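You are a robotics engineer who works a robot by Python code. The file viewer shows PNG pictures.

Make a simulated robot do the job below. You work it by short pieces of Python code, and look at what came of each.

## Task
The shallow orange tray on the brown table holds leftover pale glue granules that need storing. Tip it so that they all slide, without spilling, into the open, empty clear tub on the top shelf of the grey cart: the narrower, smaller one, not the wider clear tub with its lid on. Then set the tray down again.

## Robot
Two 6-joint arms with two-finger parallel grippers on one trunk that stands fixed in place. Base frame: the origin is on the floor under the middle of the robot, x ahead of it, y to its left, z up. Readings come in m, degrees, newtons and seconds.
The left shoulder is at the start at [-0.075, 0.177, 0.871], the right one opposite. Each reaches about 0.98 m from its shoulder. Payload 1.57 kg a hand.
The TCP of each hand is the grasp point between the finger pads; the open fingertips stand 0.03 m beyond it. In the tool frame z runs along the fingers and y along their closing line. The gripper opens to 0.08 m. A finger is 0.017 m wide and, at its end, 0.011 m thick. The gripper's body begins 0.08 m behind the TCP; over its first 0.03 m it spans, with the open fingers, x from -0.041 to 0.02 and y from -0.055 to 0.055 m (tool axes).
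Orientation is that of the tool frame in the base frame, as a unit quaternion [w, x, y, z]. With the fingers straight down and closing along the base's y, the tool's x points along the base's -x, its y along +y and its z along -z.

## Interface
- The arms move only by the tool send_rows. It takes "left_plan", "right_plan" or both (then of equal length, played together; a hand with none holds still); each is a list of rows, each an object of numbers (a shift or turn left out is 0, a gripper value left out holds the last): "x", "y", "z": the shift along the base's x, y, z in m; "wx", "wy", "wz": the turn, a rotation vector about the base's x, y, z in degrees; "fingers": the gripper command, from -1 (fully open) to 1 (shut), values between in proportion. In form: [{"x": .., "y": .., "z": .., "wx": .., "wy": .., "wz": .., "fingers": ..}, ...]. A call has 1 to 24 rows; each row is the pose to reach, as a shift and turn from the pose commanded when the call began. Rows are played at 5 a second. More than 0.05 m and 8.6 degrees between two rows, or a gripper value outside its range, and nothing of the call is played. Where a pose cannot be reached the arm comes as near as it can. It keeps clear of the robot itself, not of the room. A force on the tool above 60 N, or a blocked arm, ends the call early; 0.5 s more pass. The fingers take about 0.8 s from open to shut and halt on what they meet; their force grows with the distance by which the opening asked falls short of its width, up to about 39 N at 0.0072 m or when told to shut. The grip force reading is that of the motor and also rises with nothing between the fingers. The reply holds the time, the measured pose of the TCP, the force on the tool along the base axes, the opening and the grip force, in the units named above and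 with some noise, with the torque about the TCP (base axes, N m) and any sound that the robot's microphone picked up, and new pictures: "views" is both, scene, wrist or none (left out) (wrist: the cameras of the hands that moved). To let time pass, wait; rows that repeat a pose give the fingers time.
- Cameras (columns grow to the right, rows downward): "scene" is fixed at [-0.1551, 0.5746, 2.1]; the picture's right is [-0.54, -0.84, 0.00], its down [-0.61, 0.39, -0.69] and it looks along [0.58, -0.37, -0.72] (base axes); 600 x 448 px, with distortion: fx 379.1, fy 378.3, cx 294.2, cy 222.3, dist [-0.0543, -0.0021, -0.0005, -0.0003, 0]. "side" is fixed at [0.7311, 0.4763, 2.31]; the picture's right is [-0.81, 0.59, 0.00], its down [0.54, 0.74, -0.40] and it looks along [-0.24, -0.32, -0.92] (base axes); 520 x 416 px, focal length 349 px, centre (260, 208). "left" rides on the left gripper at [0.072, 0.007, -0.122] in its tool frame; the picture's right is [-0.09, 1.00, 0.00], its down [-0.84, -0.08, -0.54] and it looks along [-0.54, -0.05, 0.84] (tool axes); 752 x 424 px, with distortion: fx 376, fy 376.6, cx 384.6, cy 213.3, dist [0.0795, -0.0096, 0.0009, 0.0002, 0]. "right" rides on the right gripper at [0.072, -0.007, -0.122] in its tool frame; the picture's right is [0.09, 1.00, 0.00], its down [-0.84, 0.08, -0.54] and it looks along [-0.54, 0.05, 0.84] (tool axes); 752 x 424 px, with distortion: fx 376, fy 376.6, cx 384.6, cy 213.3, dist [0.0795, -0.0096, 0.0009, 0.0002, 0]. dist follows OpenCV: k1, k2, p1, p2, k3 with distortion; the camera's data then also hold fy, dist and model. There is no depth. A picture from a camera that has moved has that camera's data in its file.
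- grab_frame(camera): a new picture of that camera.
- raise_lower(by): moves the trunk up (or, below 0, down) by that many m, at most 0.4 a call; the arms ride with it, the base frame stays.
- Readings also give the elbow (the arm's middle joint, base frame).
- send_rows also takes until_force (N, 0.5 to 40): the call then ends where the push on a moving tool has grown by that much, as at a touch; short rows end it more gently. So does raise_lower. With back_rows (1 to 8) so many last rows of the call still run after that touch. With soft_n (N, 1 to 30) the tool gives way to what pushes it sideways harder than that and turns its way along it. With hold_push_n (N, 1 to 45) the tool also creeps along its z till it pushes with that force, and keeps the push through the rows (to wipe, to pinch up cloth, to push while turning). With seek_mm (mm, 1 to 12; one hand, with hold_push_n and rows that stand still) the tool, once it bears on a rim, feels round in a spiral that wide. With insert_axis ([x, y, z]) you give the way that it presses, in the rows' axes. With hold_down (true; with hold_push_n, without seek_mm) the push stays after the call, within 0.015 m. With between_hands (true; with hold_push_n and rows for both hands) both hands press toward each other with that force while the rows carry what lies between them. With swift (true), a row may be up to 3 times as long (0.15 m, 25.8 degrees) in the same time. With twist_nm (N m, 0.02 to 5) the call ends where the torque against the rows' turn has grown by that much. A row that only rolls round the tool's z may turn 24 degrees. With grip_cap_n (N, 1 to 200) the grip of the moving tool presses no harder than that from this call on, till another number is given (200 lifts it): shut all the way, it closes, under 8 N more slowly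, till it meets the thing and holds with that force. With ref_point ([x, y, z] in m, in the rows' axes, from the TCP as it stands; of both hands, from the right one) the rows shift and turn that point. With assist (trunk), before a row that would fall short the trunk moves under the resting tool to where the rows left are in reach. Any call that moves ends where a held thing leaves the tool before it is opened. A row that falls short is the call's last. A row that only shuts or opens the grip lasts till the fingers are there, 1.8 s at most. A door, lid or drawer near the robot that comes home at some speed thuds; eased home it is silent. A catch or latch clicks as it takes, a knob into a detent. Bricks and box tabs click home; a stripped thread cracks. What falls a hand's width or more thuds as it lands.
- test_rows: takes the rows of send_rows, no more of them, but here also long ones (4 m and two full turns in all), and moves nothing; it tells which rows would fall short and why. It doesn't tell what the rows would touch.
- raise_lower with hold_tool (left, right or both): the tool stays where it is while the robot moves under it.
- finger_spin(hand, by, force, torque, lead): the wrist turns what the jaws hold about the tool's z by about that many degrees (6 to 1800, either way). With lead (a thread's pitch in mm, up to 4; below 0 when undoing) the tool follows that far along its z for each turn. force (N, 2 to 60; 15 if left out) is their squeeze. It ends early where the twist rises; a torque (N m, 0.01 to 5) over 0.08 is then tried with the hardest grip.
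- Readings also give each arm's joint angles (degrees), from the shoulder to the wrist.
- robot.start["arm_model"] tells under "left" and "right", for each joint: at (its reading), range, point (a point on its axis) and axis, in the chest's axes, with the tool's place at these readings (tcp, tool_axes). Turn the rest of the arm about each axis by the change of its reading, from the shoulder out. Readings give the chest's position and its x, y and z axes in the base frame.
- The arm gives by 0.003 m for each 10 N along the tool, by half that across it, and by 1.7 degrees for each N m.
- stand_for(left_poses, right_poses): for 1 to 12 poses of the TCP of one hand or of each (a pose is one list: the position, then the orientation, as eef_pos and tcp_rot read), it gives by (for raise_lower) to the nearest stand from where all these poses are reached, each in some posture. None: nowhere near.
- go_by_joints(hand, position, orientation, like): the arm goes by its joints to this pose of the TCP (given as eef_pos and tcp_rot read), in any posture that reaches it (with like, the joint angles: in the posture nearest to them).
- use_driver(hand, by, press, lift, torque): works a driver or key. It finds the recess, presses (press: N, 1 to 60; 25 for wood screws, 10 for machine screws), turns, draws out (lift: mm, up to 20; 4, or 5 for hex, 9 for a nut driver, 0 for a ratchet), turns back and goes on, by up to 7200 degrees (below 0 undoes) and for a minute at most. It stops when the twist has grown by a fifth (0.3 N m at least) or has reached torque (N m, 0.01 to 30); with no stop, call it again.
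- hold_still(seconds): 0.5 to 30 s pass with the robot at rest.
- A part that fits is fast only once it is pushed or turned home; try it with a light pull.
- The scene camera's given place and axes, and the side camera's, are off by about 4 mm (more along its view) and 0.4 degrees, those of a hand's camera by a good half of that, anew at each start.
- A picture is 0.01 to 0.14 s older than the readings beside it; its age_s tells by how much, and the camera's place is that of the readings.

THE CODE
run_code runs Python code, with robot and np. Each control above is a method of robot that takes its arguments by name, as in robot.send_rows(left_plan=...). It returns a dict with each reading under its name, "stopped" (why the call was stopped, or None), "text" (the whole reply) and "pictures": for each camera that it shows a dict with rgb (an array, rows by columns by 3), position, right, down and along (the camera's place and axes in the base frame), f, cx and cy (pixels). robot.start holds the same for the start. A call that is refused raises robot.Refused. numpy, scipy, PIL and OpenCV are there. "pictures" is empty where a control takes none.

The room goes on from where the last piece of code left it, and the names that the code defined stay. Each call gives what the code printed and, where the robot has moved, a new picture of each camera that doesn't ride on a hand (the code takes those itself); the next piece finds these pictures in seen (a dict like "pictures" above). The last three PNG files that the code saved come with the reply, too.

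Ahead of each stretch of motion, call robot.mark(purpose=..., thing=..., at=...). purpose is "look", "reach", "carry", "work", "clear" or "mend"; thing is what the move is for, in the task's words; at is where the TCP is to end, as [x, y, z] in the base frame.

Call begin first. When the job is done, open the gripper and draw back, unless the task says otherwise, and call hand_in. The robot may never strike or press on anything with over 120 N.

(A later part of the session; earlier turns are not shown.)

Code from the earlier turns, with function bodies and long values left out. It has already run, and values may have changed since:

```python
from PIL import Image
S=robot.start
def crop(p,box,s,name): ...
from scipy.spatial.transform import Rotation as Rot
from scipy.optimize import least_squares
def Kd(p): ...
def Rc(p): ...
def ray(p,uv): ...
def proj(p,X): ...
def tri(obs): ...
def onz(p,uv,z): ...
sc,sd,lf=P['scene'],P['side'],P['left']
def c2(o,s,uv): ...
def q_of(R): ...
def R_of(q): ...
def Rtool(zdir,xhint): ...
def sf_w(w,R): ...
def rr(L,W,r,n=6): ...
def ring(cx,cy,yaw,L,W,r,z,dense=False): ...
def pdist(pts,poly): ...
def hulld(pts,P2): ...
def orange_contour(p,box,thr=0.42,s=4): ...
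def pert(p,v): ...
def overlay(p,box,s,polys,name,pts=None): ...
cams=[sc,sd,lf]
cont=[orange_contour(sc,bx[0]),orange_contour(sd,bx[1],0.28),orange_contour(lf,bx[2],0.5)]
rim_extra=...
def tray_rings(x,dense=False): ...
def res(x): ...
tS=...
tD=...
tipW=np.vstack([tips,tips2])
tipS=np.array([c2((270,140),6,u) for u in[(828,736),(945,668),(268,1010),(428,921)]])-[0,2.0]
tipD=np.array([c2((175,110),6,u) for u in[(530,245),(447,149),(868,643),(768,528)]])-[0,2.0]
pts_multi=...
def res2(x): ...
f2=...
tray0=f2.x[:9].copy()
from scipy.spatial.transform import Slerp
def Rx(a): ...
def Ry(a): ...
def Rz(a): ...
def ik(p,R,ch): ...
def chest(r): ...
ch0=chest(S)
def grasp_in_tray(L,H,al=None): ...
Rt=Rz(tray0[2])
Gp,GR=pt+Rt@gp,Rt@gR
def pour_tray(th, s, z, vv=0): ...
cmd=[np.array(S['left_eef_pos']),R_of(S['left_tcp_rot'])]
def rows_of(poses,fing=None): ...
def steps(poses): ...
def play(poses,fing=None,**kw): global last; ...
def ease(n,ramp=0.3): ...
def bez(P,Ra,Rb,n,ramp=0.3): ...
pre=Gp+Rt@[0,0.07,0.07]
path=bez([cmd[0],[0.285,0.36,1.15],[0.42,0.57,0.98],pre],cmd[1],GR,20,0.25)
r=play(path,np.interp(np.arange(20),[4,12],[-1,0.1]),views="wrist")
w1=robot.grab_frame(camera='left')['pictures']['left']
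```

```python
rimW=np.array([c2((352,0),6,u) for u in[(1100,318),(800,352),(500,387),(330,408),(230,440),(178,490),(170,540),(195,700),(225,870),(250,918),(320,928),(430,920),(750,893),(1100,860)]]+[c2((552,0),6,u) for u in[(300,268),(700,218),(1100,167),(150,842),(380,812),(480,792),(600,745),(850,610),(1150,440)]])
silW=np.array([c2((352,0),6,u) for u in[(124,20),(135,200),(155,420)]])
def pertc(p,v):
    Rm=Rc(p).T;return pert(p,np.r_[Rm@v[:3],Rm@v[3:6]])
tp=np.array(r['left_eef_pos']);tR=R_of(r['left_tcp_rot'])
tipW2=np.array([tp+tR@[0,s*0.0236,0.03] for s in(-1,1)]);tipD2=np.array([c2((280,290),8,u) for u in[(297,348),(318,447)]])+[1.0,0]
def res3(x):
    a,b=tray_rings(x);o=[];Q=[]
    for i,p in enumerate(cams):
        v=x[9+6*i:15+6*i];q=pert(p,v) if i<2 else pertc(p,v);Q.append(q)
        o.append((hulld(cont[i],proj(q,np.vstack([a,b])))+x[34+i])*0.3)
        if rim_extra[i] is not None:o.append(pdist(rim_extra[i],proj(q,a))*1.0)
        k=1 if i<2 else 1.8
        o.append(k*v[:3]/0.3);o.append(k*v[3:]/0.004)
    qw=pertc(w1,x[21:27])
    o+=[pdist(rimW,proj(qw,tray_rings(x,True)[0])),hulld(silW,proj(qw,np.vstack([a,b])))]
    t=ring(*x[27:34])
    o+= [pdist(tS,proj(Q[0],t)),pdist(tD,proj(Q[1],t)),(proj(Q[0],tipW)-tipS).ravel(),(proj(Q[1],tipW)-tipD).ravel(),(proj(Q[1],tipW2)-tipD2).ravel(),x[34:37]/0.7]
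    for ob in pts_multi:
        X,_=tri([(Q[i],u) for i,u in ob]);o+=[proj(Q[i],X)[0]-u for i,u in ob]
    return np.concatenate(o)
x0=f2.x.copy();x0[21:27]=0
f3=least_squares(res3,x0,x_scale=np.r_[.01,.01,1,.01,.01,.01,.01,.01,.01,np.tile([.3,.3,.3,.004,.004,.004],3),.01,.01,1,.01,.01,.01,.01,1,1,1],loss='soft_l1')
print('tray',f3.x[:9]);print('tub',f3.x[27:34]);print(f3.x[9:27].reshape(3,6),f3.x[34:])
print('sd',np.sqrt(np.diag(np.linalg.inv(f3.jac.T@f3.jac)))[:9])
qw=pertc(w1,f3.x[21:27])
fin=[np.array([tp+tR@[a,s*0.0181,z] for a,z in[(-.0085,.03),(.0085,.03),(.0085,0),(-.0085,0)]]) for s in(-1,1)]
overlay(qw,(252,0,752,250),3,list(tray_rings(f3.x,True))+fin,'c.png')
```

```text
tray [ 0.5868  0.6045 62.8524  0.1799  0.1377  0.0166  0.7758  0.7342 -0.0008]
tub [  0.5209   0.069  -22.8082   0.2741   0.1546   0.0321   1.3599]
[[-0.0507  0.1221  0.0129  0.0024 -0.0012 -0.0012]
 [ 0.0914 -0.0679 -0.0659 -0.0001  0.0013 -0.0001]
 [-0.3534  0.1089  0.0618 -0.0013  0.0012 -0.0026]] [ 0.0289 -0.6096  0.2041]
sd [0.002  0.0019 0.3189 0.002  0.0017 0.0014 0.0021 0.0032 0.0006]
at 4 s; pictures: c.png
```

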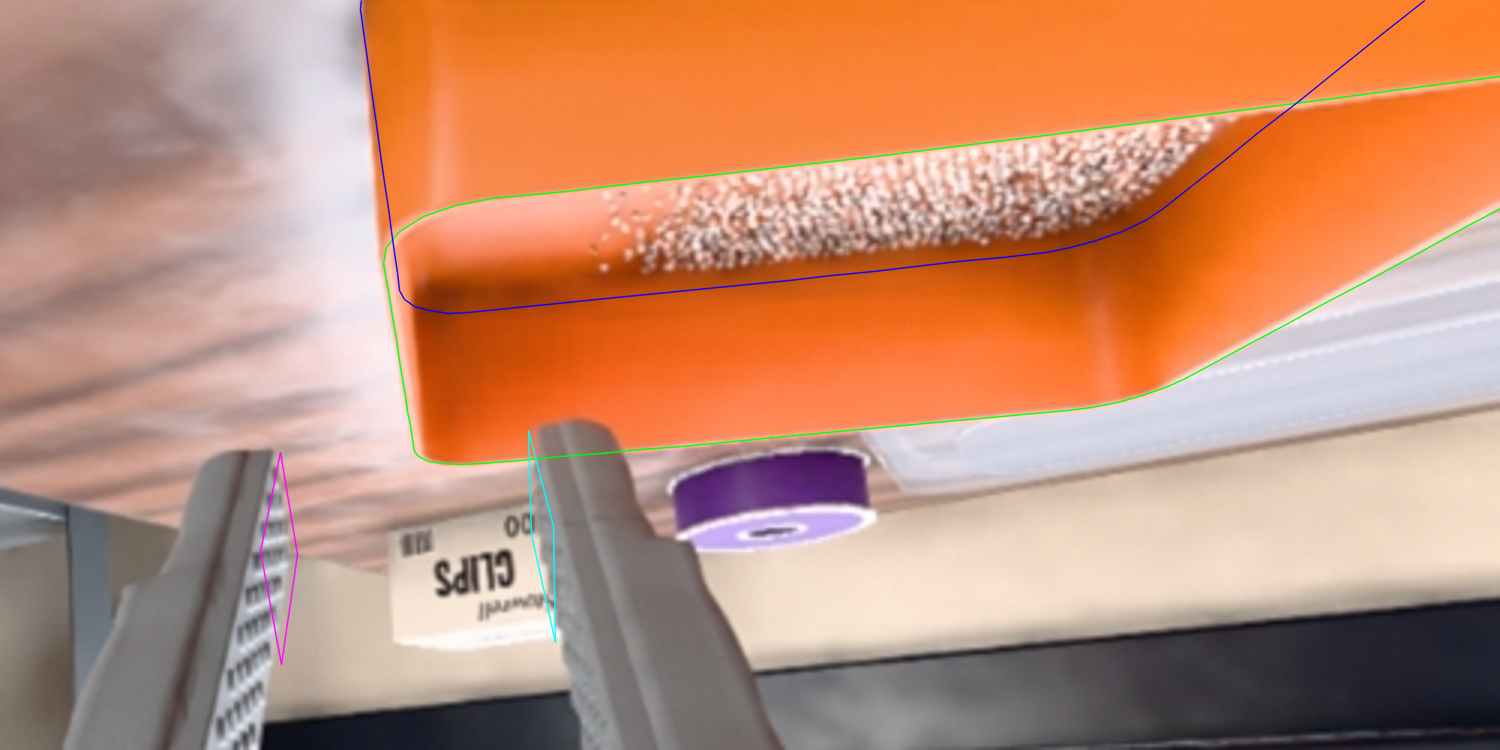

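```python
tray0=f3.x[:9].copy();tub=f3.x[27:34].copy();camfix=[f3.x[9+6*i:15+6*i] for i in range(3)]
L,W,H=0.181,0.139,0.041
gp,gR=grasp_in_tray(L,H);gp[0]=-L/2+0.001
Rt=Rz(tray0[2]);pt=np.array([tray0[0],tray0[1],tray0[6]-H])
Gp,GR=pt+Rt@gp,Rt@gR
tgt=Gp-[0,0,0.0015]
path=bez([cmd[0],tgt+Rt@[0,0.02,0.035],tgt],cmd[1],GR,8,0.4)
print(Gp,steps(path))
robot.mark(purpose="reach",thing="shallow orange tray",at=[float(v) for v in Gp])
r=play(path,np.linspace(0.1,0.3,8),views="wrist")
print(r['text'][:330])
w2=pertc(robot.grab_frame(camera='left')['pictures']['left'],camfix[2])
overlay(w2,(0,0,752,424),2,tray_rings(tray0,True),'c.png')
crop(robot.grab_frame(camera='side')['pictures']['side'],(275,310,385,400),8,'b.png')
crop(robot.grab_frame(camera='scene')['pictures']['scene'],(140,320,240,410),8,'a.png')
```

```text
[0.5389 0.5285 0.7698] (np.float64(0.020113507067909542), np.float64(0.06116602991011825))
stopped None err [ 0.0024  0.0011 -0.0004] [ 0.0509 -0.3453 -0.2463]
time_s: 6.5
left_eef_pos: [0.5413, 0.5296, 0.7679]
left_tcp_rot: [0.413, 0.215, 0.879, -0.099]
left_force: [-1.4, 0.2, 0.3]
left_wrist_torque: [-0.01, 0.01, 0.01]
left_opening: 0.0272
left_grasp_force: 0.0
left_joint angles: [43.8, 42.0, 0.0, 113.4, 58.6, 70.6, -84.8]
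left_elbow: [0.1371, 0.3334, 1.0871]
right_eef_pos: [0.2759,
at 7 s; pictures: scene, side, c.png, b.png, a.png
```

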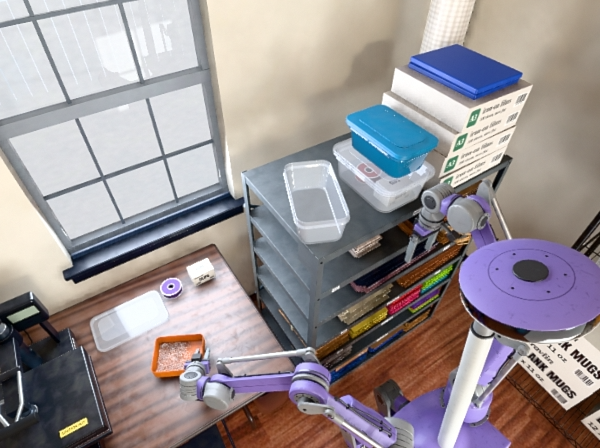

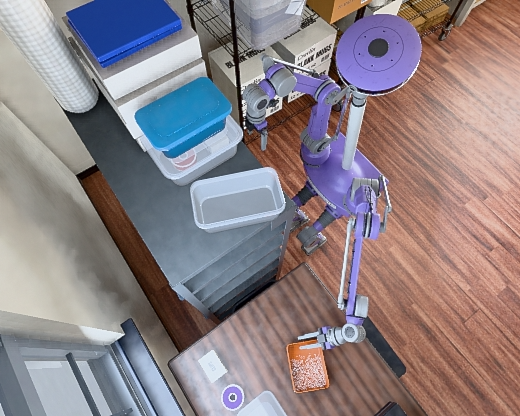

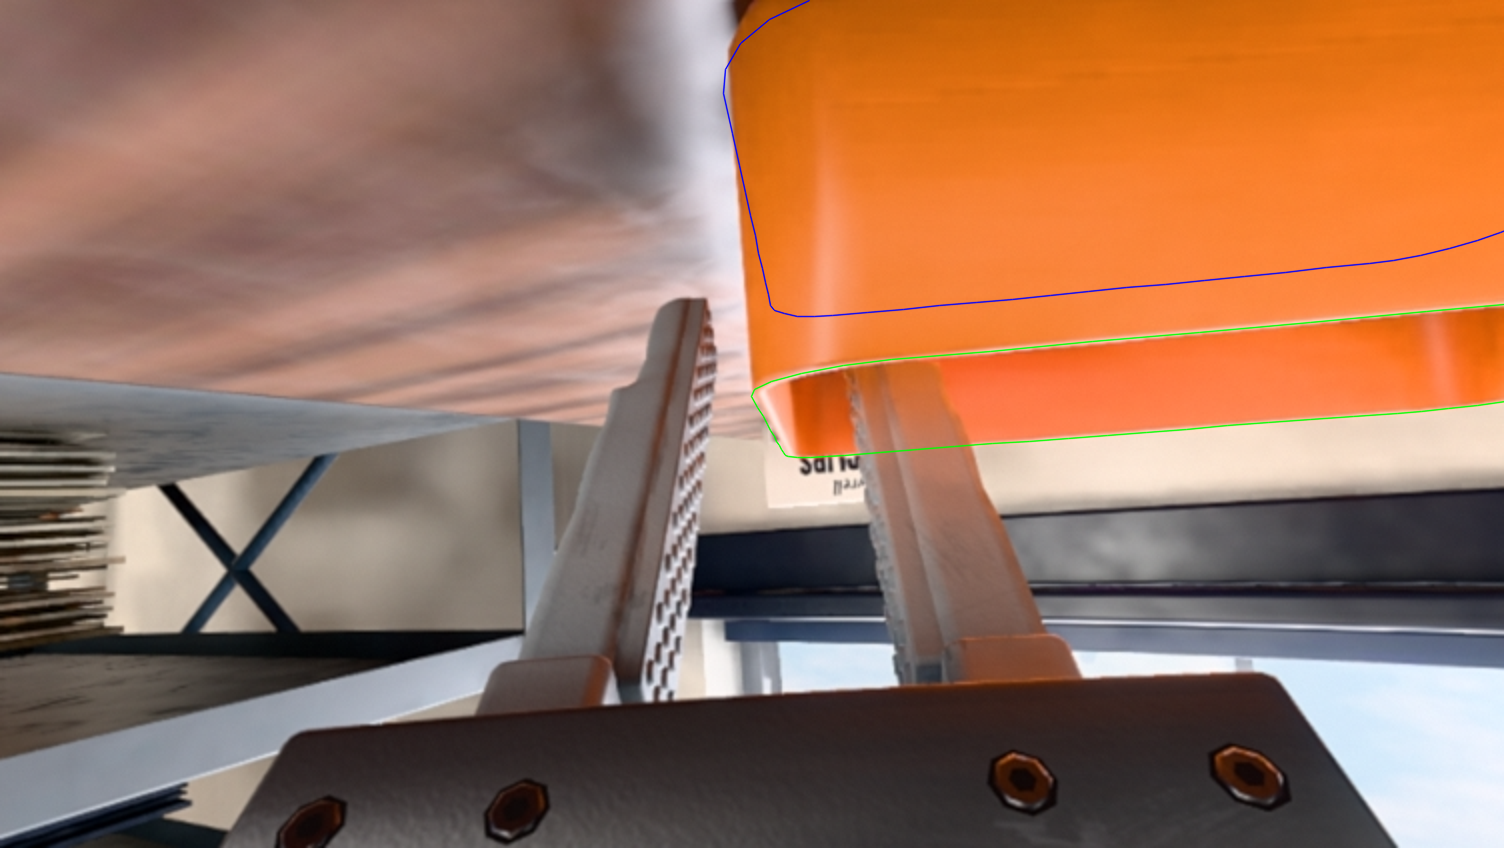

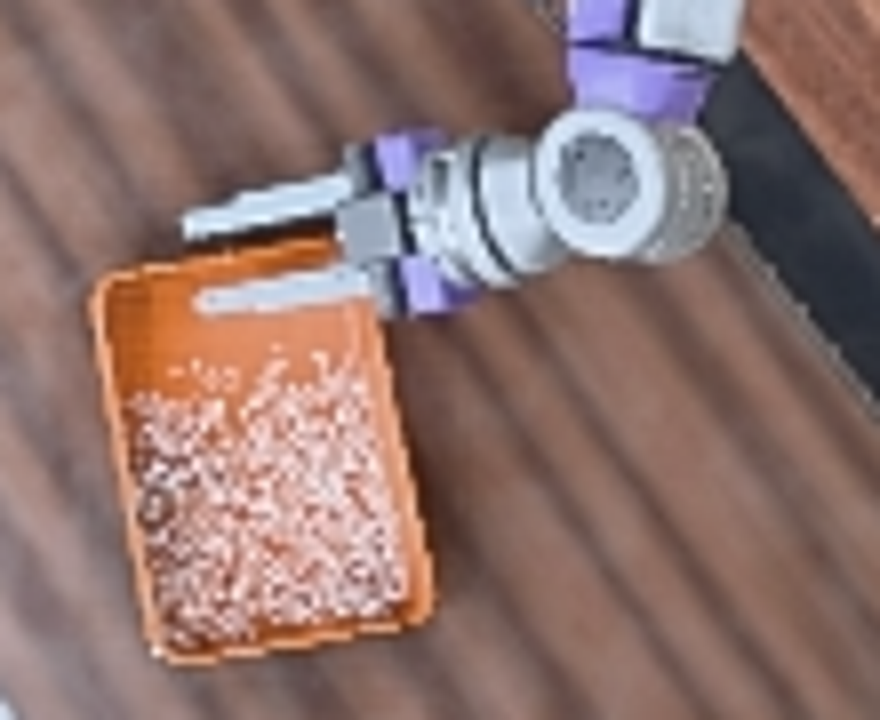

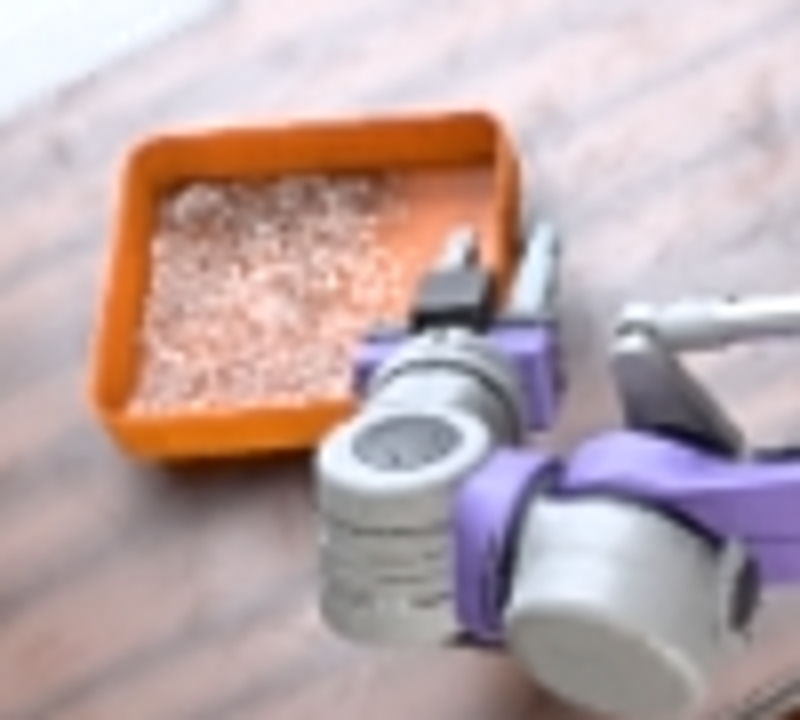

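```python
p_=cmd[0]+Rt@[-0.001,0,0]
r=play([(p_,GR)]*4,[0.6,0.8,0.92,1.0],views="wrist")
print(r['text'][:330])
gripP,gripR=np.array(r['left_eef_pos']),R_of(r['left_tcp_rot'])
w3=pertc(robot.grab_frame(camera='left')['pictures']['left'],camfix[2])
overlay(w3,(0,0,752,424),2,tray_rings(tray0,True),'c.png')
```

```text
stopped None err [0.0003 0.0004 0.0002] [ 0.0622 -0.2979 -0.2217]
time_s: 8.3
left_eef_pos: [0.5387, 0.528, 0.7685]
left_tcp_rot: [0.413, 0.215, 0.88, -0.099]
left_force: [0.2, 0.9, 1.2]
left_mean force: [0.08, -0.09, 0.04]
left_wrist_torque: [0.05, 0.07, 0.0]
left_opening: 0.0028
left_grasp_force: 39.1
left_joint angles: [43.8, 41.9, 0.0, 113.5, 58.6, 70.7, -84.7]
left_elbow: [0.139, 0.335, 1
at 8 s; pictures: scene, side, c.png
```

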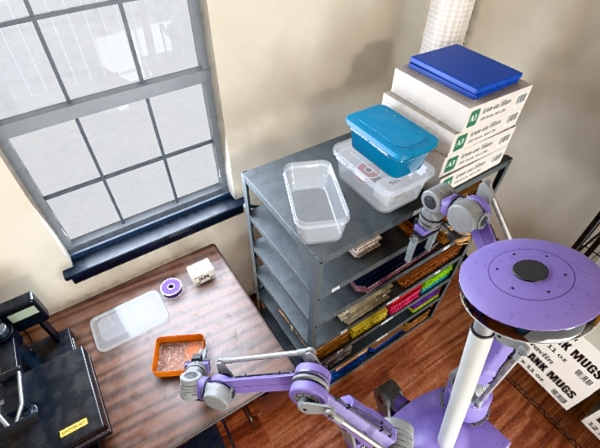

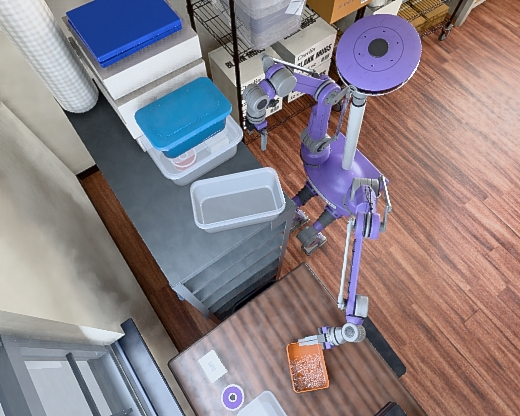

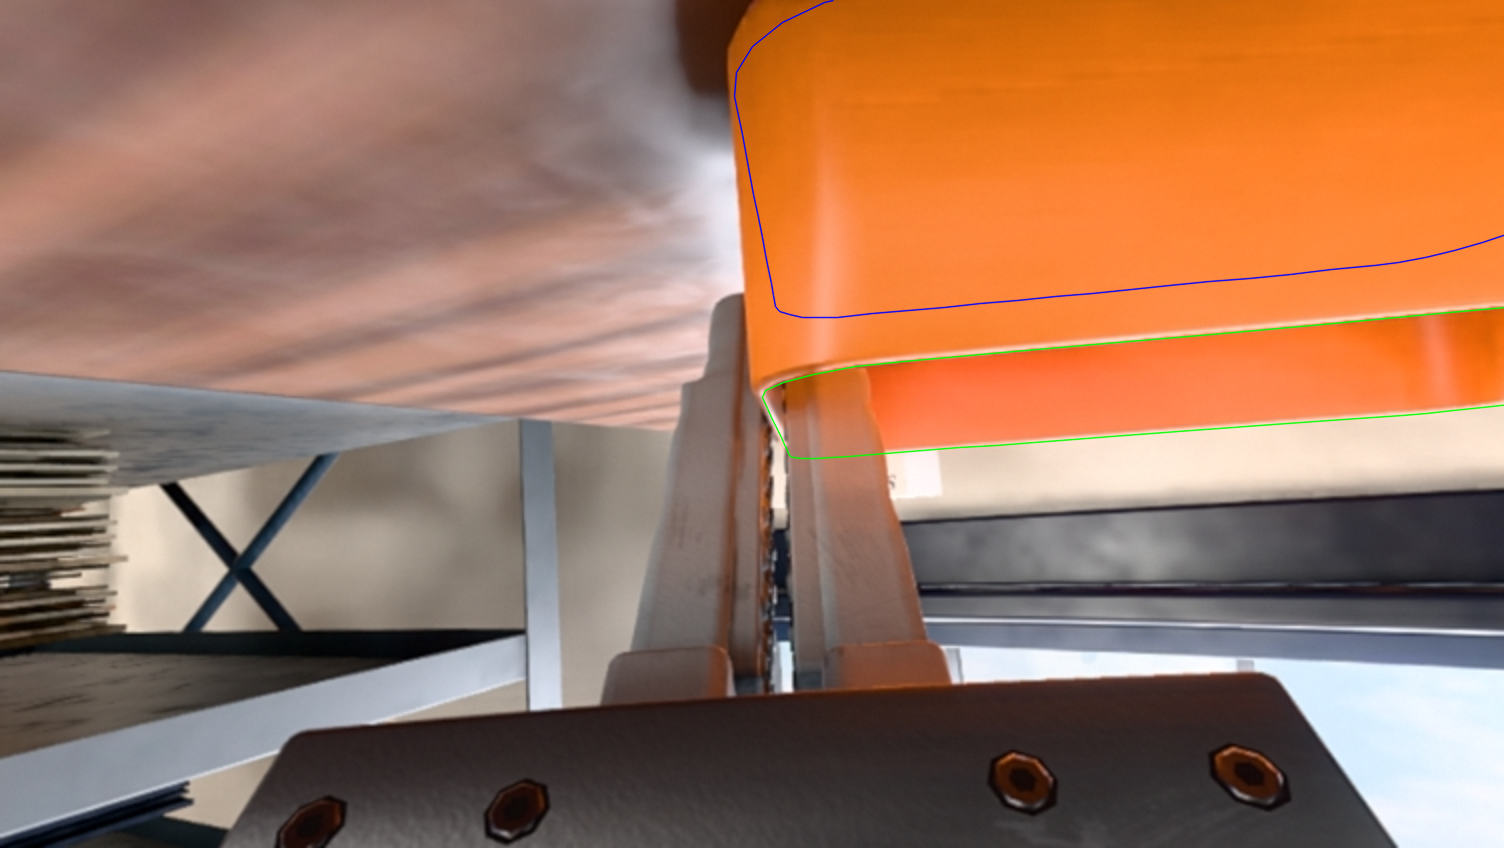

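```python
pt=pt+Rt@[-0.001,0,0]
gp,gR=Rt.T@(gripP-pt),Rt.T@gripR
def tool_of(p,R):return p+R@gp,R@gR
def tray_of(p,R):
    Q=R@gR.T;return p-Q@gp,Q
def tray_polys(r):
    p,Q=tray_of(np.array(r['left_eef_pos']),R_of(r['left_tcp_rot']))
    return [ring(0,0,0,0.18,0.138,0.0166,z,True)@Q.T+p for z in(H,0)]
Rlev=Rz(tub[2]+90)@gR
side_p=np.array([0.48,0.33,1.245])
path=bez([cmd[0],cmd[0]+[0,0,0.16],side_p-[0,-0.04,0.2],side_p],cmd[1],Rlev,22,0.3)
print(steps(path),robot.test_rows(left_plan=rows_of(path))['text'],ik(*path[-1],ch0))
robot.mark(purpose="carry",thing="shallow orange tray with the glue granules",at=[float(v) for v in side_p])
r=play(path,views="wrist")
print(r['text'])
w4=pertc(robot.grab_frame(camera='left')['pictures']['left'],camfix[2])
overlay(w4,(0,0,752,424),2,tray_polys(r),'c.png')
overlay(pert(robot.grab_frame(camera='side')['pictures']['side'],camfix[1]),(180,140,400,360),5,tray_polys(r)+[ring(*tub)],'b.png')
```

```text
(np.float64(0.034083821461793874), np.float64(0.2681093395923749)) every row is in reach (array([ 37.0335,  10.7321,  38.7409,  56.3782,  61.6328, -77.7564]), np.float64(0.6404147672594324))
stopped None err [-0.0007  0.0005  0.0022] [0.0091 0.0206 0.0529]
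time_s: 13.1
left_eef_pos: [0.4793, 0.3305, 1.2472]
left_tcp_rot: [0.416, 0.181, 0.887, -0.083]
left_force: [0.5, 0.3, -1.0]
left_wrist_torque: [-0.04, 0.09, -0.03]
left_opening: 0.0023
left_grasp_force: 38.7
left_joint angles: [37.2, 11.1, 0.0, 38.4, 56.3, 61.7, -77.8]
left_elbow: [0.0437, 0.2169, 1.1905]
right_eef_pos: [0.2759, -0.176, 1.1808]
right_tcp_rot: [0.0, 0.0, 1.0, 0.0]
right_force: [0.1, 0.1, -0.4]
right_wrist_torque: [-0.09, 0.01, 0.03]
right_opening: 0.0803
right_grasp_force: 0.2
right_joint angles: [0.0, -9.1, 0.0, 37.8, 0.0, 78.6, 0.0]
right_elbow: [-0.0625, -0.1791, 1.215]
left joints allow a turn about the tool's z of: [90.0, -250.0]
trunk travel left (down, up): [-0.152, 0.176]
chest position: [-0.1039, 0.001, 0.8759]
chest axes: [[0.9803, 0.0, -0.1975], [0.0, 1.0, -0.0001], [0.1975, 0.0001, 0.9803]]
at 13 s; pictures: scene, side, c.png, b.png
```

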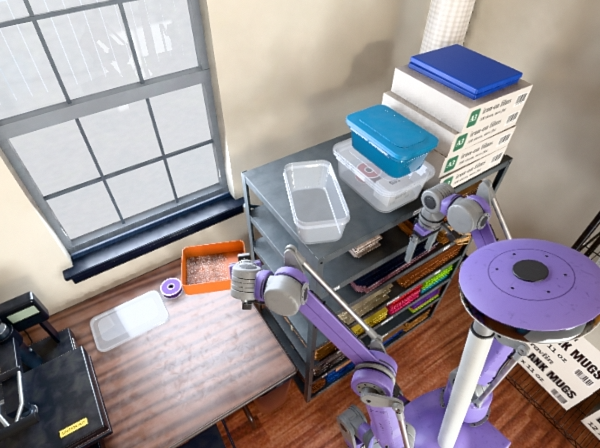

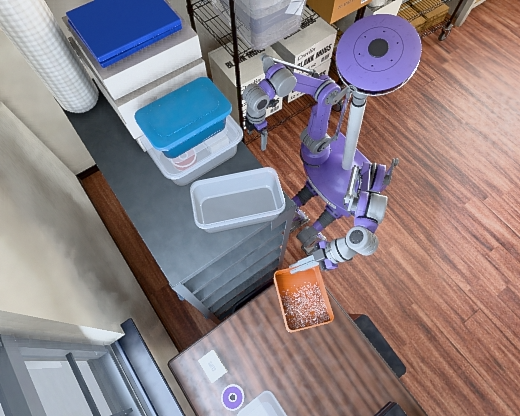

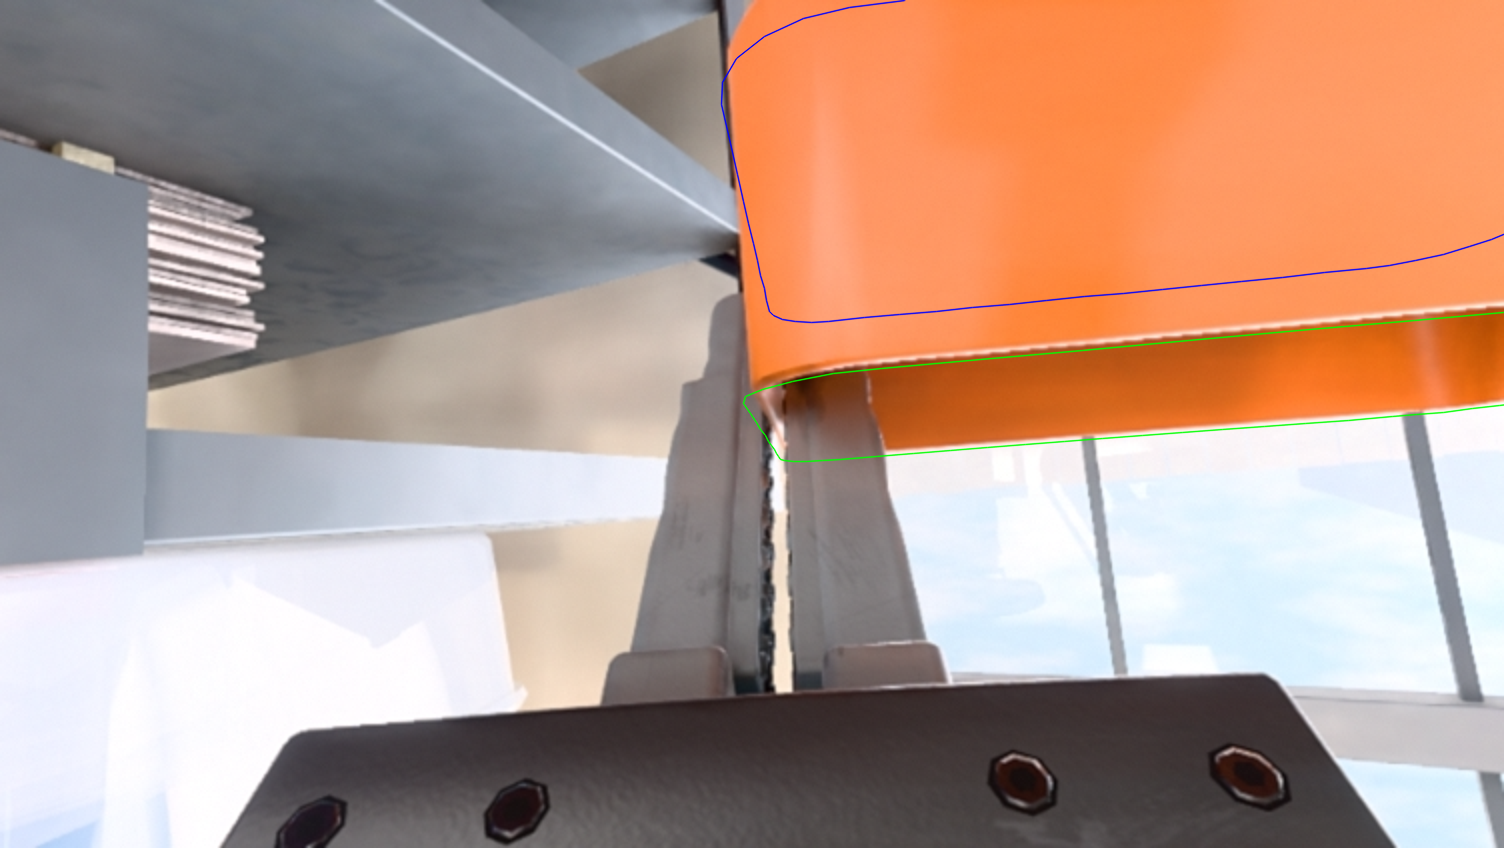

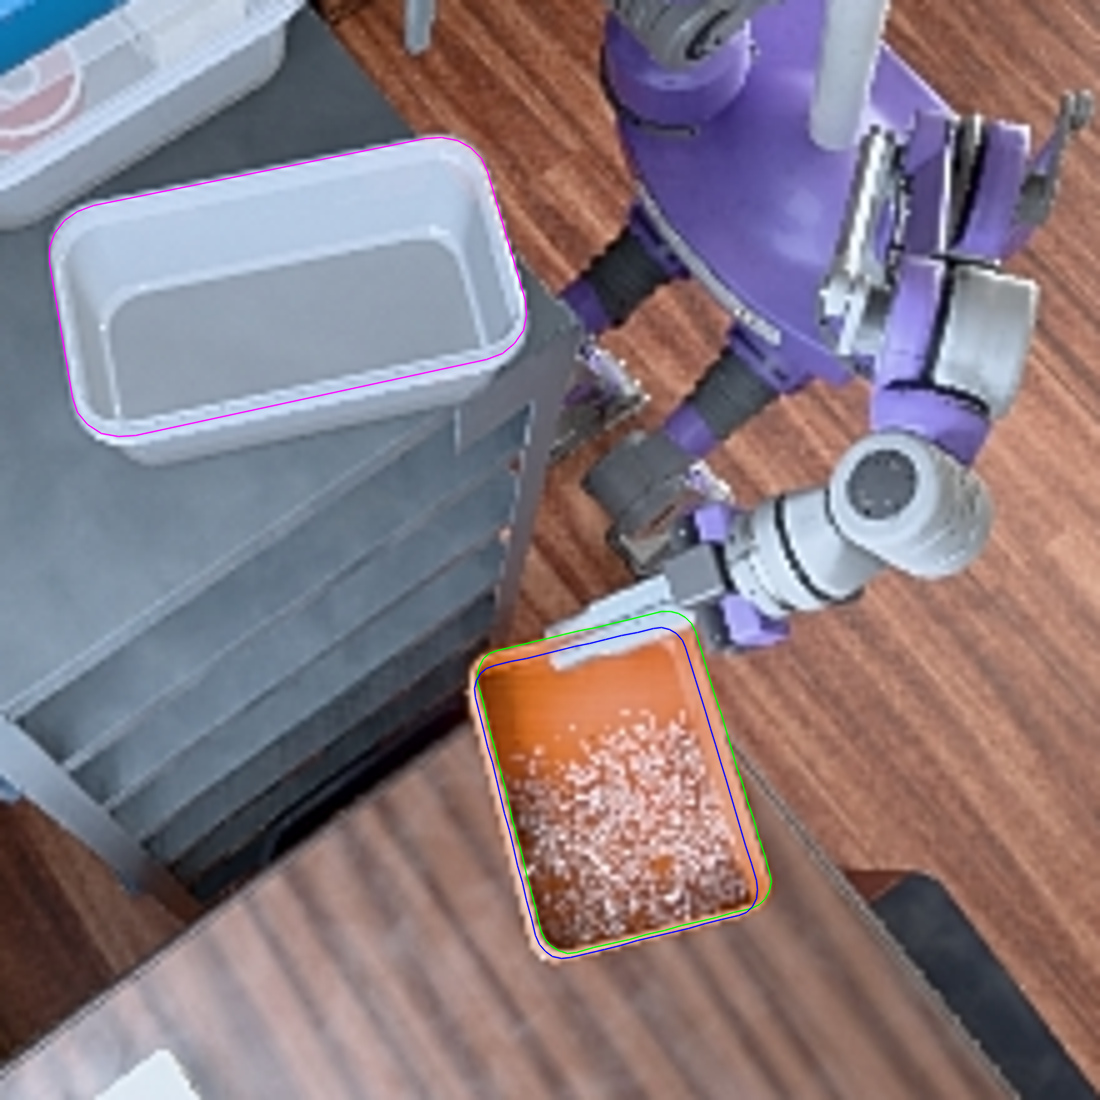

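```python
robot.mark(purpose="carry",thing="shallow orange tray with the glue granules",at=[float(v) for v in side_p+[0,0,0.175]])
r=robot.raise_lower(by=0.175)
print(r['stopped']);print(r['text'])
w5=pertc(robot.grab_frame(camera='left')['pictures']['left'],camfix[2])
overlay(w5,(0,0,752,424),2,tray_polys(r)+[ring(*tub,dense=True)],'c.png')
overlay(pert(robot.grab_frame(camera='side')['pictures']['side'],camfix[1]),(180,140,400,360),5,tray_polys(r)+[ring(*tub)],'b.png')
overlay(pert(robot.grab_frame(camera='scene')['pictures']['scene'],camfix[0]),(150,130,400,290),5,tray_polys(r)+[ring(*tub)],'a.png')
```

```text
None
time_s: 15.8
left_eef_pos: [0.4777, 0.3311, 1.4205]
left_tcp_rot: [0.417, 0.181, 0.887, -0.083]
left_force: [-0.1, -0.1, -0.7]
left_wrist_torque: [-0.11, 0.05, 0.02]
left_opening: 0.0023
left_grasp_force: 38.9
left_joint angles: [35.6, 4.4, 0.0, 52.3, 49.1, 64.0, -71.4]
left_elbow: [0.024, 0.1926, 1.3866]
right_eef_pos: [0.2727, -0.1758, 1.3549]
right_tcp_rot: [0.001, 0.0, 1.0, 0.0]
right_force: [-1.1, 0.1, 0.2]
right_wrist_torque: [0.03, -0.02, 0.01]
right_opening: 0.0803
right_grasp_force: 0.0
right_joint angles: [0.0, -13.1, 0.0, 47.9, 0.0, 86.0, 0.0]
right_elbow: [-0.0716, -0.1756, 1.3865]
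trunk travel left (down, up): [-0.327, 0.001]
chest position: [-0.0504, -0.0003, 1.049]
chest axes: [[0.9976, 0.0, -0.0687], [0.0, 1.0, -0.0002], [0.0687, 0.0002, 0.9976]]
at 16 s; pictures: scene, side, c.png, b.png, a.png
```

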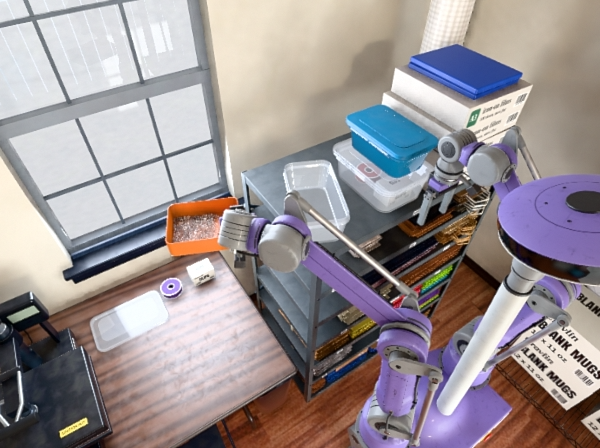

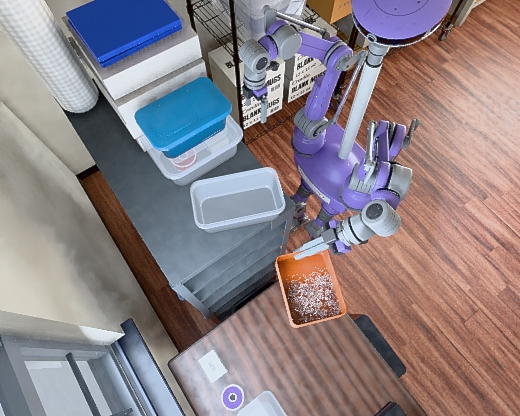

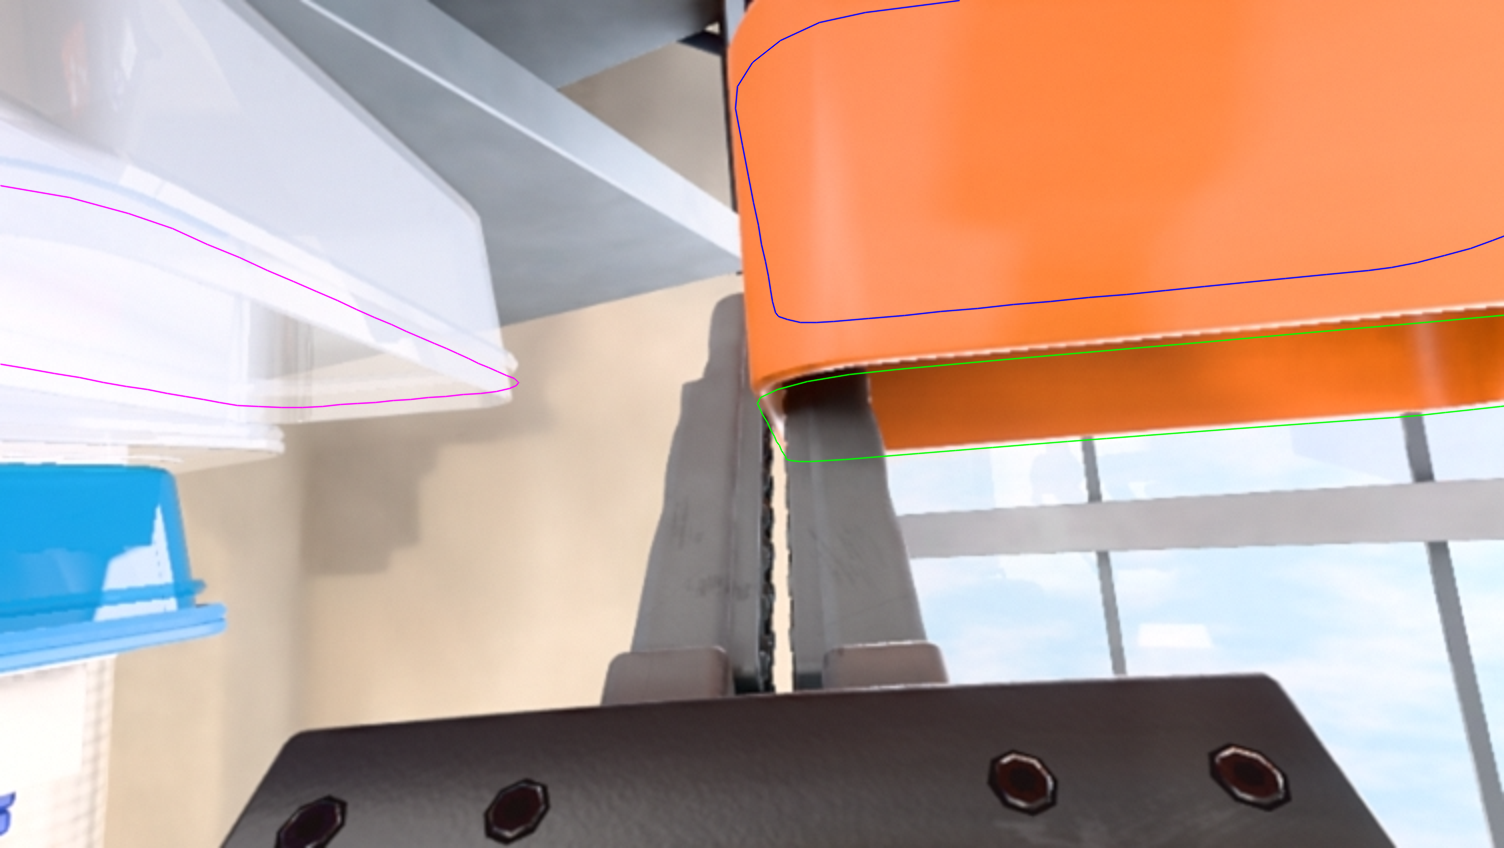

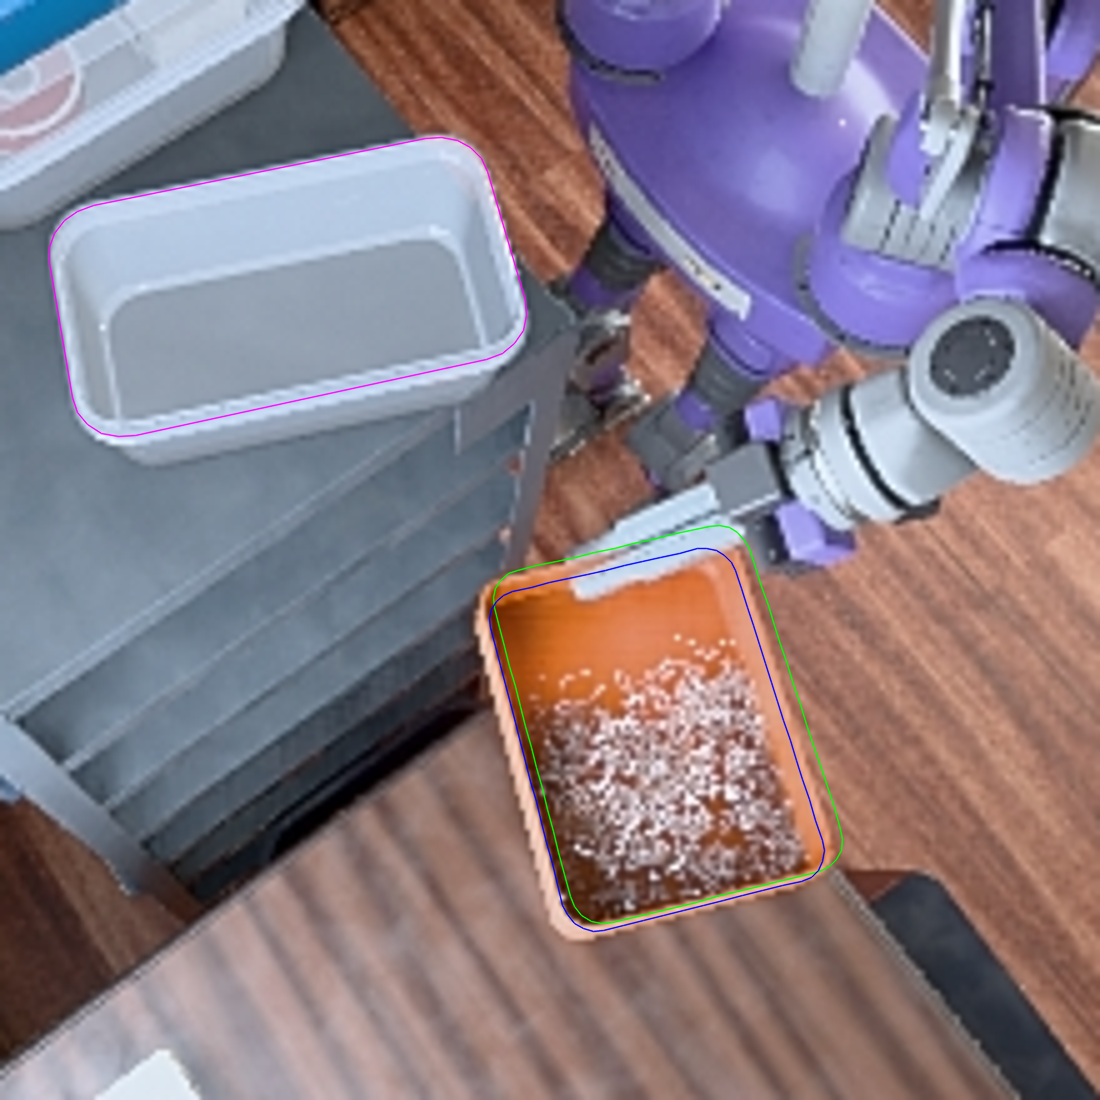

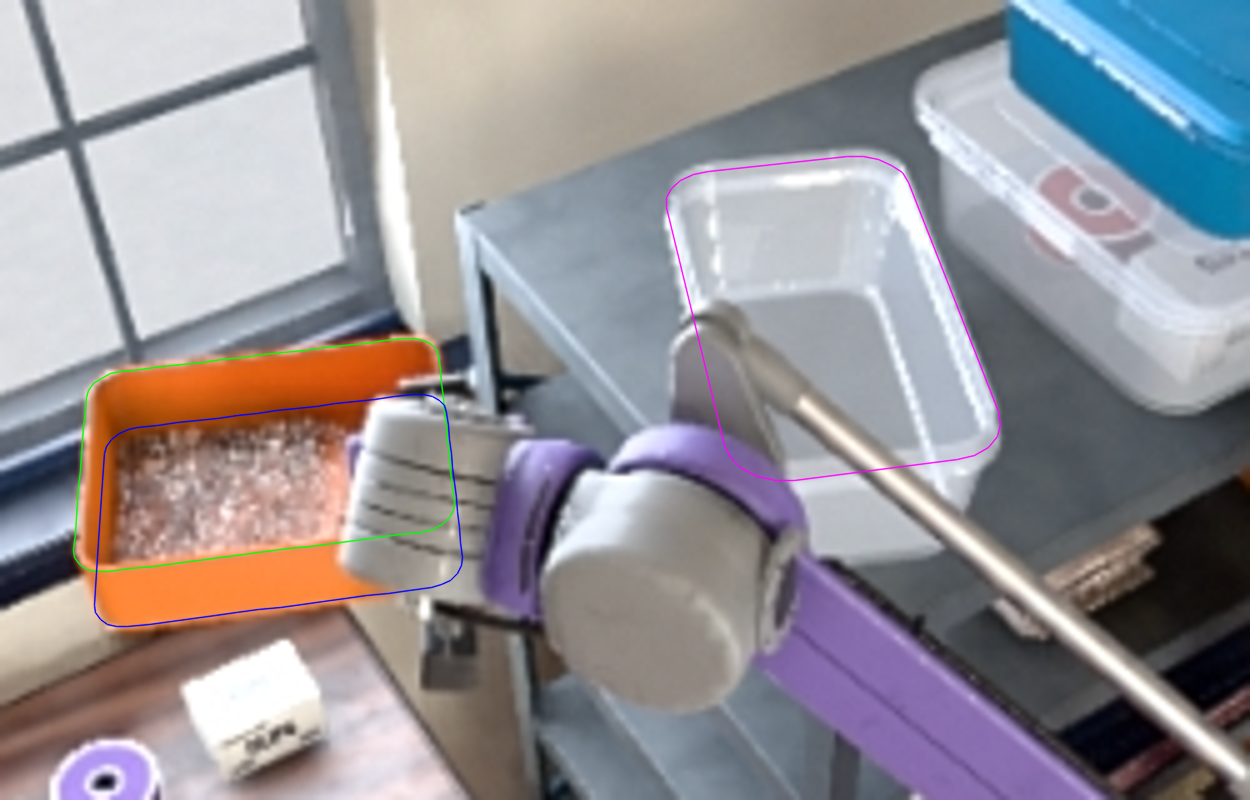

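```python
cmd[0],cmd[1]=np.array(r['left_eef_pos']),R_of(r['left_tcp_rot']);chT=chest(r)
scC,sdC=pert(sc,camfix[0]),pert(sd,camfix[1])
print('blue far-left',tri([(scC,c2((280,20),4,(265,398))),(sdC,c2((100,30),4,(235,478))),(w5,(112,308))]))
for u in[(300,470),(400,410),(510,340)]:print('blue edge',onz(sdC,c2((100,30),4,u),1.475))
for u in[(330,592),(450,520),(555,440)]:print('lid tub edge',onz(sdC,c2((100,30),4,u),1.375))
ZR=1.368
from scipy.interpolate import PchipInterpolator
from scipy.spatial import cKDTree
key=np.array([(8,0.045,1.396),(20,0.024,1.376),(30,0.013,1.358),(45,-0.003,1.342),(60,-0.017,1.335),(90,-0.037,1.333),(115,-0.042,1.343),(135,-0.042,1.358)])
kf=PchipInterpolator(key[:,0],key[:,1:])
def pour(th):return tool_of(*pour_tray(th,*kf(th),vv=-0.002))
def box(x,y,z,n=9):
    g=np.stack(np.meshgrid(np.linspace(*x,n),np.linspace(*y,n),np.linspace(*z,n)),-1).reshape(-1,3);return g
tubpts=np.vstack([ring(tub[0],tub[1],tub[2],0.274+d,0.155+d,0.03,z,True) for d,z in[(-0.014,ZR),(0.006,ZR),(0.01,ZR-0.02),(-0.018,ZR-0.02),(-0.022,ZR-0.04),(-0.026,ZR-0.06)]])
T1=cKDTree(tubpts);T2=cKDTree(np.vstack([box((0.39,0.66),(-0.27,-0.118),(1.38,1.495),30),box((0.375,0.67),(-0.3,-0.08),(1.26,1.385),30)]))
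traypts=box((-L/2,L/2),(-0.073,0.07),(0,H),25)
handpts=np.vstack([box((-.041,.02),(-.055,.055),(-.12,-.08)),box((-.04,.04),(-.04,.04),(-.26,-.12)),box((.045,.10),(-.02,.035),(-.15,-.1)),box((-.012,.012),(-.022,.022),(-.08,.03))])
def clear(p,R):
    a,Q=tray_of(p,R);X=traypts@Q.T+a;Y=handpts@R.T+p
    return np.array([T1.query(X)[0].min(),T1.query(Y)[0].min(),T2.query(X)[0].min(),T2.query(Y)[0].min()]).round(3)
for th in[8,15,20,30,45,60,75,90,105,120,135]:
    p,R=pour(th);q,d=ik(p,R,chT);print(th,p,q.round(0),round(d,3),clear(p,R))
e_p,e_R=pour(8)
path=bez([cmd[0],cmd[0]+[0,-0.04,0.03],[0.475,0.1,1.447],e_p],cmd[1],cmd[1],20,0.3)
sl=Slerp([0,1],Rot.from_matrix([cmd[1],e_R]))
path=[(p,sl(float(np.clip((s-0.65)/0.35,0,1))**1.5).as_matrix()) for (p,_),s in zip(path,ease(20,0.3))]
for p,R in path:print(p,ik(p,R,chT)[0].round(0),clear(p,R))
print(steps(path),robot.test_rows(left_plan=rows_of(path))['text'])
print(robot.test_rows(left_plan=rows_of(path[4::5]+[pour(t) for t in np.linspace(15,135,17)]))['text'])
```

```text
blue far-left (array([ 0.6413, -0.1303,  1.4748]), [array([ 0.1, -0.7]), array([0.5, 0. ]), array([ 0.5, -1.4])])
blue edge [ 0.6021 -0.1099  1.475 ]
blue edge [ 0.5179 -0.1117  1.475 ]
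blue edge [ 0.4191 -0.1169  1.475 ]
lid tub edge [ 0.6239 -0.0722  1.375 ]
lid tub edge [ 0.5157 -0.072   1.375 ]
lid tub edge [ 0.4076 -0.0851  1.375 ]
8 [ 0.4621 -0.0452  1.4543] [-25.   1.  45.   4.  36.   3.] 0.612 [0.038 0.063 0.035 0.04 ]
15 [ 0.4602 -0.0498  1.4635] [-23.   2.  43.  15.  36.  -2.] 0.617 [0.042 0.074 0.028 0.035]
20 [ 0.4601 -0.0499  1.469 ] [-21.   2.  43.  23.  37.  -5.] 0.619 [0.04  0.079 0.025 0.034]
30 [ 0.4631 -0.0429  1.4769] [-16.   2.  43.  38.  41. -13.] 0.619 [0.033 0.084 0.027 0.038]
45 [ 0.4706 -0.0249  1.4927] [ -7.   3.  44.  57.  49. -18.] 0.617 [0.029 0.094 0.039 0.054]
60 [0.4817 0.0013 1.5073] [  0.   4.  48.  71.  59. -18.] 0.612 [0.03  0.103 0.061 0.082]
75 [0.4952 0.0334 1.5156] [  7.   4.  53.  82.  69. -12.] 0.601 [0.031 0.111 0.08  0.12 ]
90 [0.5105 0.0698 1.5125] [13.  5. 61. 92. 75. -4.] 0.581 [0.03  0.089 0.087 0.156]
105 [0.5265 0.1079 1.5022] [ 16.   6.  70. 102.  79.   6.] 0.558 [0.027 0.064 0.084 0.183]
120 [0.5416 0.1438 1.4846] [ 19.   7.  80. 111.  79.  16.] 0.53 [0.027 0.044 0.083 0.208]
135 [0.5539 0.1731 1.4611] [ 20.   7.  89. 120.  76.  26.] 0.499 [0.028 0.031 0.083 0.229]
[0.4777 0.3306 1.4209] [ 36.   4.  52.  49.  64. -71.] [0.144 0.125 0.378 0.379]
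[0.4777 0.3271 1.4231] [ 35.   4.  52.  49.  64. -71.] [0.141 0.123 0.374 0.376]
[0.4776 0.3179 1.4274] [ 34.   4.  51.  49.  63. -70.] [0.133 0.115 0.365 0.367]
[0.4775 0.3015 1.4324] [ 32.   3.  50.  48.  61. -69.] [0.12  0.102 0.349 0.351]
[0.4771 0.2789 1.4369] [ 29.   2.  49.  47.  59. -66.] [0.101 0.084 0.327 0.329]
[0.4766 0.2525 1.4405] [ 25.   0.  48.  45.  56. -63.] [0.08  0.066 0.301 0.304]
[0.476  0.2255 1.4431] [ 21.  -1.  47.  43.  53. -59.] [0.061 0.053 0.274 0.277]
[0.4752 0.1984 1.445 ] [ 16.  -3.  47.  40.  50. -55.] [0.048 0.049 0.247 0.251]
[0.4744 0.1713 1.4465] [ 11.  -4.  46.  37.  47. -50.] [0.045 0.05  0.22  0.225]
[0.4734 0.1442 1.4477] [  6.  -4.  46.  33.  44. -44.] [0.046 0.051 0.194 0.199]
[0.4723 0.1171 1.4487] [  1.  -5.  46.  28.  42. -38.] [0.047 0.057 0.167 0.173]
[0.471  0.09   1.4495] [ -4.  -5.  45.  23.  40. -31.] [0.048 0.072 0.141 0.148]
[0.4696 0.0629 1.4504] [ -9.  -4.  45.  17.  38. -23.] [0.048 0.059 0.114 0.122]
[0.4681 0.0357 1.4512] [-13.  -3.  45.  13.  37. -16.] [0.045 0.055 0.088 0.097]
[0.4664 0.0093 1.4521] [-17.  -2.  45.  10.  37. -10.] [0.04  0.055 0.064 0.074]
[ 0.4647 -0.0137  1.4529] [-21.  -1.  45.   7.  36.  -4.] [0.035 0.055 0.046 0.056]
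[ 0.4634 -0.0306  1.4536] [-23.  -0.  45.   5.  36.  -1.] [0.033 0.057 0.038 0.047]
[ 0.4625 -0.0406  1.4541] [-24.   0.  45.   5.  36.   2.] [0.036 0.061 0.036 0.044]
[ 0.4622 -0.0446  1.4543] [-25.   1.  45.   4.  36.   2.] [0.038 0.063 0.036 0.04 ]
[ 0.4621 -0.0452  1.4543] [-25.   1.  45.   4.  36.   3.] [0.038 0.063 0.035 0.04 ]
(np.float64(0.027161978855103193), np.float64(1.7097651652918113)) every row is in reach
every row is in reach
at 16 s; pictures: scene, side
```

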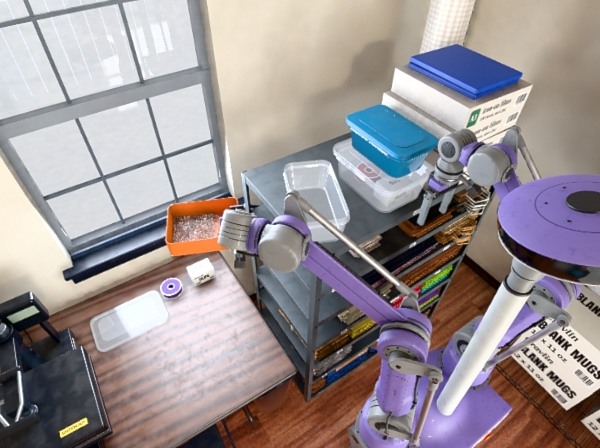

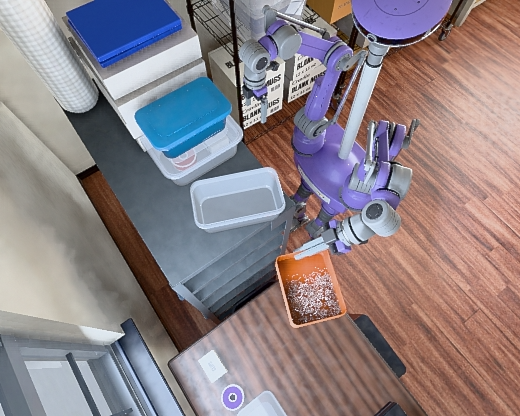

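```python
robot.mark(purpose="carry",thing="shallow orange tray to the open clear tub",at=[float(v) for v in e_p])
r=play(path,views="wrist")
print(r['text'][:330])
tubT=tub.copy();tubT[6]=ZR;tubT[3]-=0.006;tubT[4]-=0.006
def look3(r):
    global w_,sd_,sc_
    w_=pertc(robot.grab_frame(camera='left')['pictures']['left'],camfix[2])
    sd_=pert(robot.grab_frame(camera='side')['pictures']['side'],camfix[1]);sc_=pert(robot.grab_frame(camera='scene')['pictures']['scene'],camfix[0])
    Image.fromarray(w_['rgb'][::-1,::-1]).resize((1504,848),Image.BICUBIC).save('c.png')
    overlay(sd_,(160,100,330,260),6,tray_polys(r)+[ring(*tubT)],'b.png')
    overlay(sc_,(250,110,420,260),6,tray_polys(r)+[ring(*tubT)],'a.png')
look3(r)
```

```text
stopped None err [ 0.0013 -0.0012  0.0002] [ 0.2062 -0.0354  0.095 ]
time_s: 20.1
left_eef_pos: [0.4634, -0.0464, 1.4545]
left_tcp_rot: [0.403, 0.152, 0.891, -0.143]
left_force: [-0.5, 0.0, -0.8]
left_wrist_torque: [-0.09, 0.04, 0.04]
left_opening: 0.0023
left_grasp_force: 39.0
left_joint angles: [-25.3, 0.9, 0.0, 44.5, 3.5, 35.9, 3.2]
left_elbow: [0.0085, 0.1751, 1.3895]
right_eef_pos: [0.2753,
at 20 s; pictures: scene, side, c.png, b.png, a.png
```

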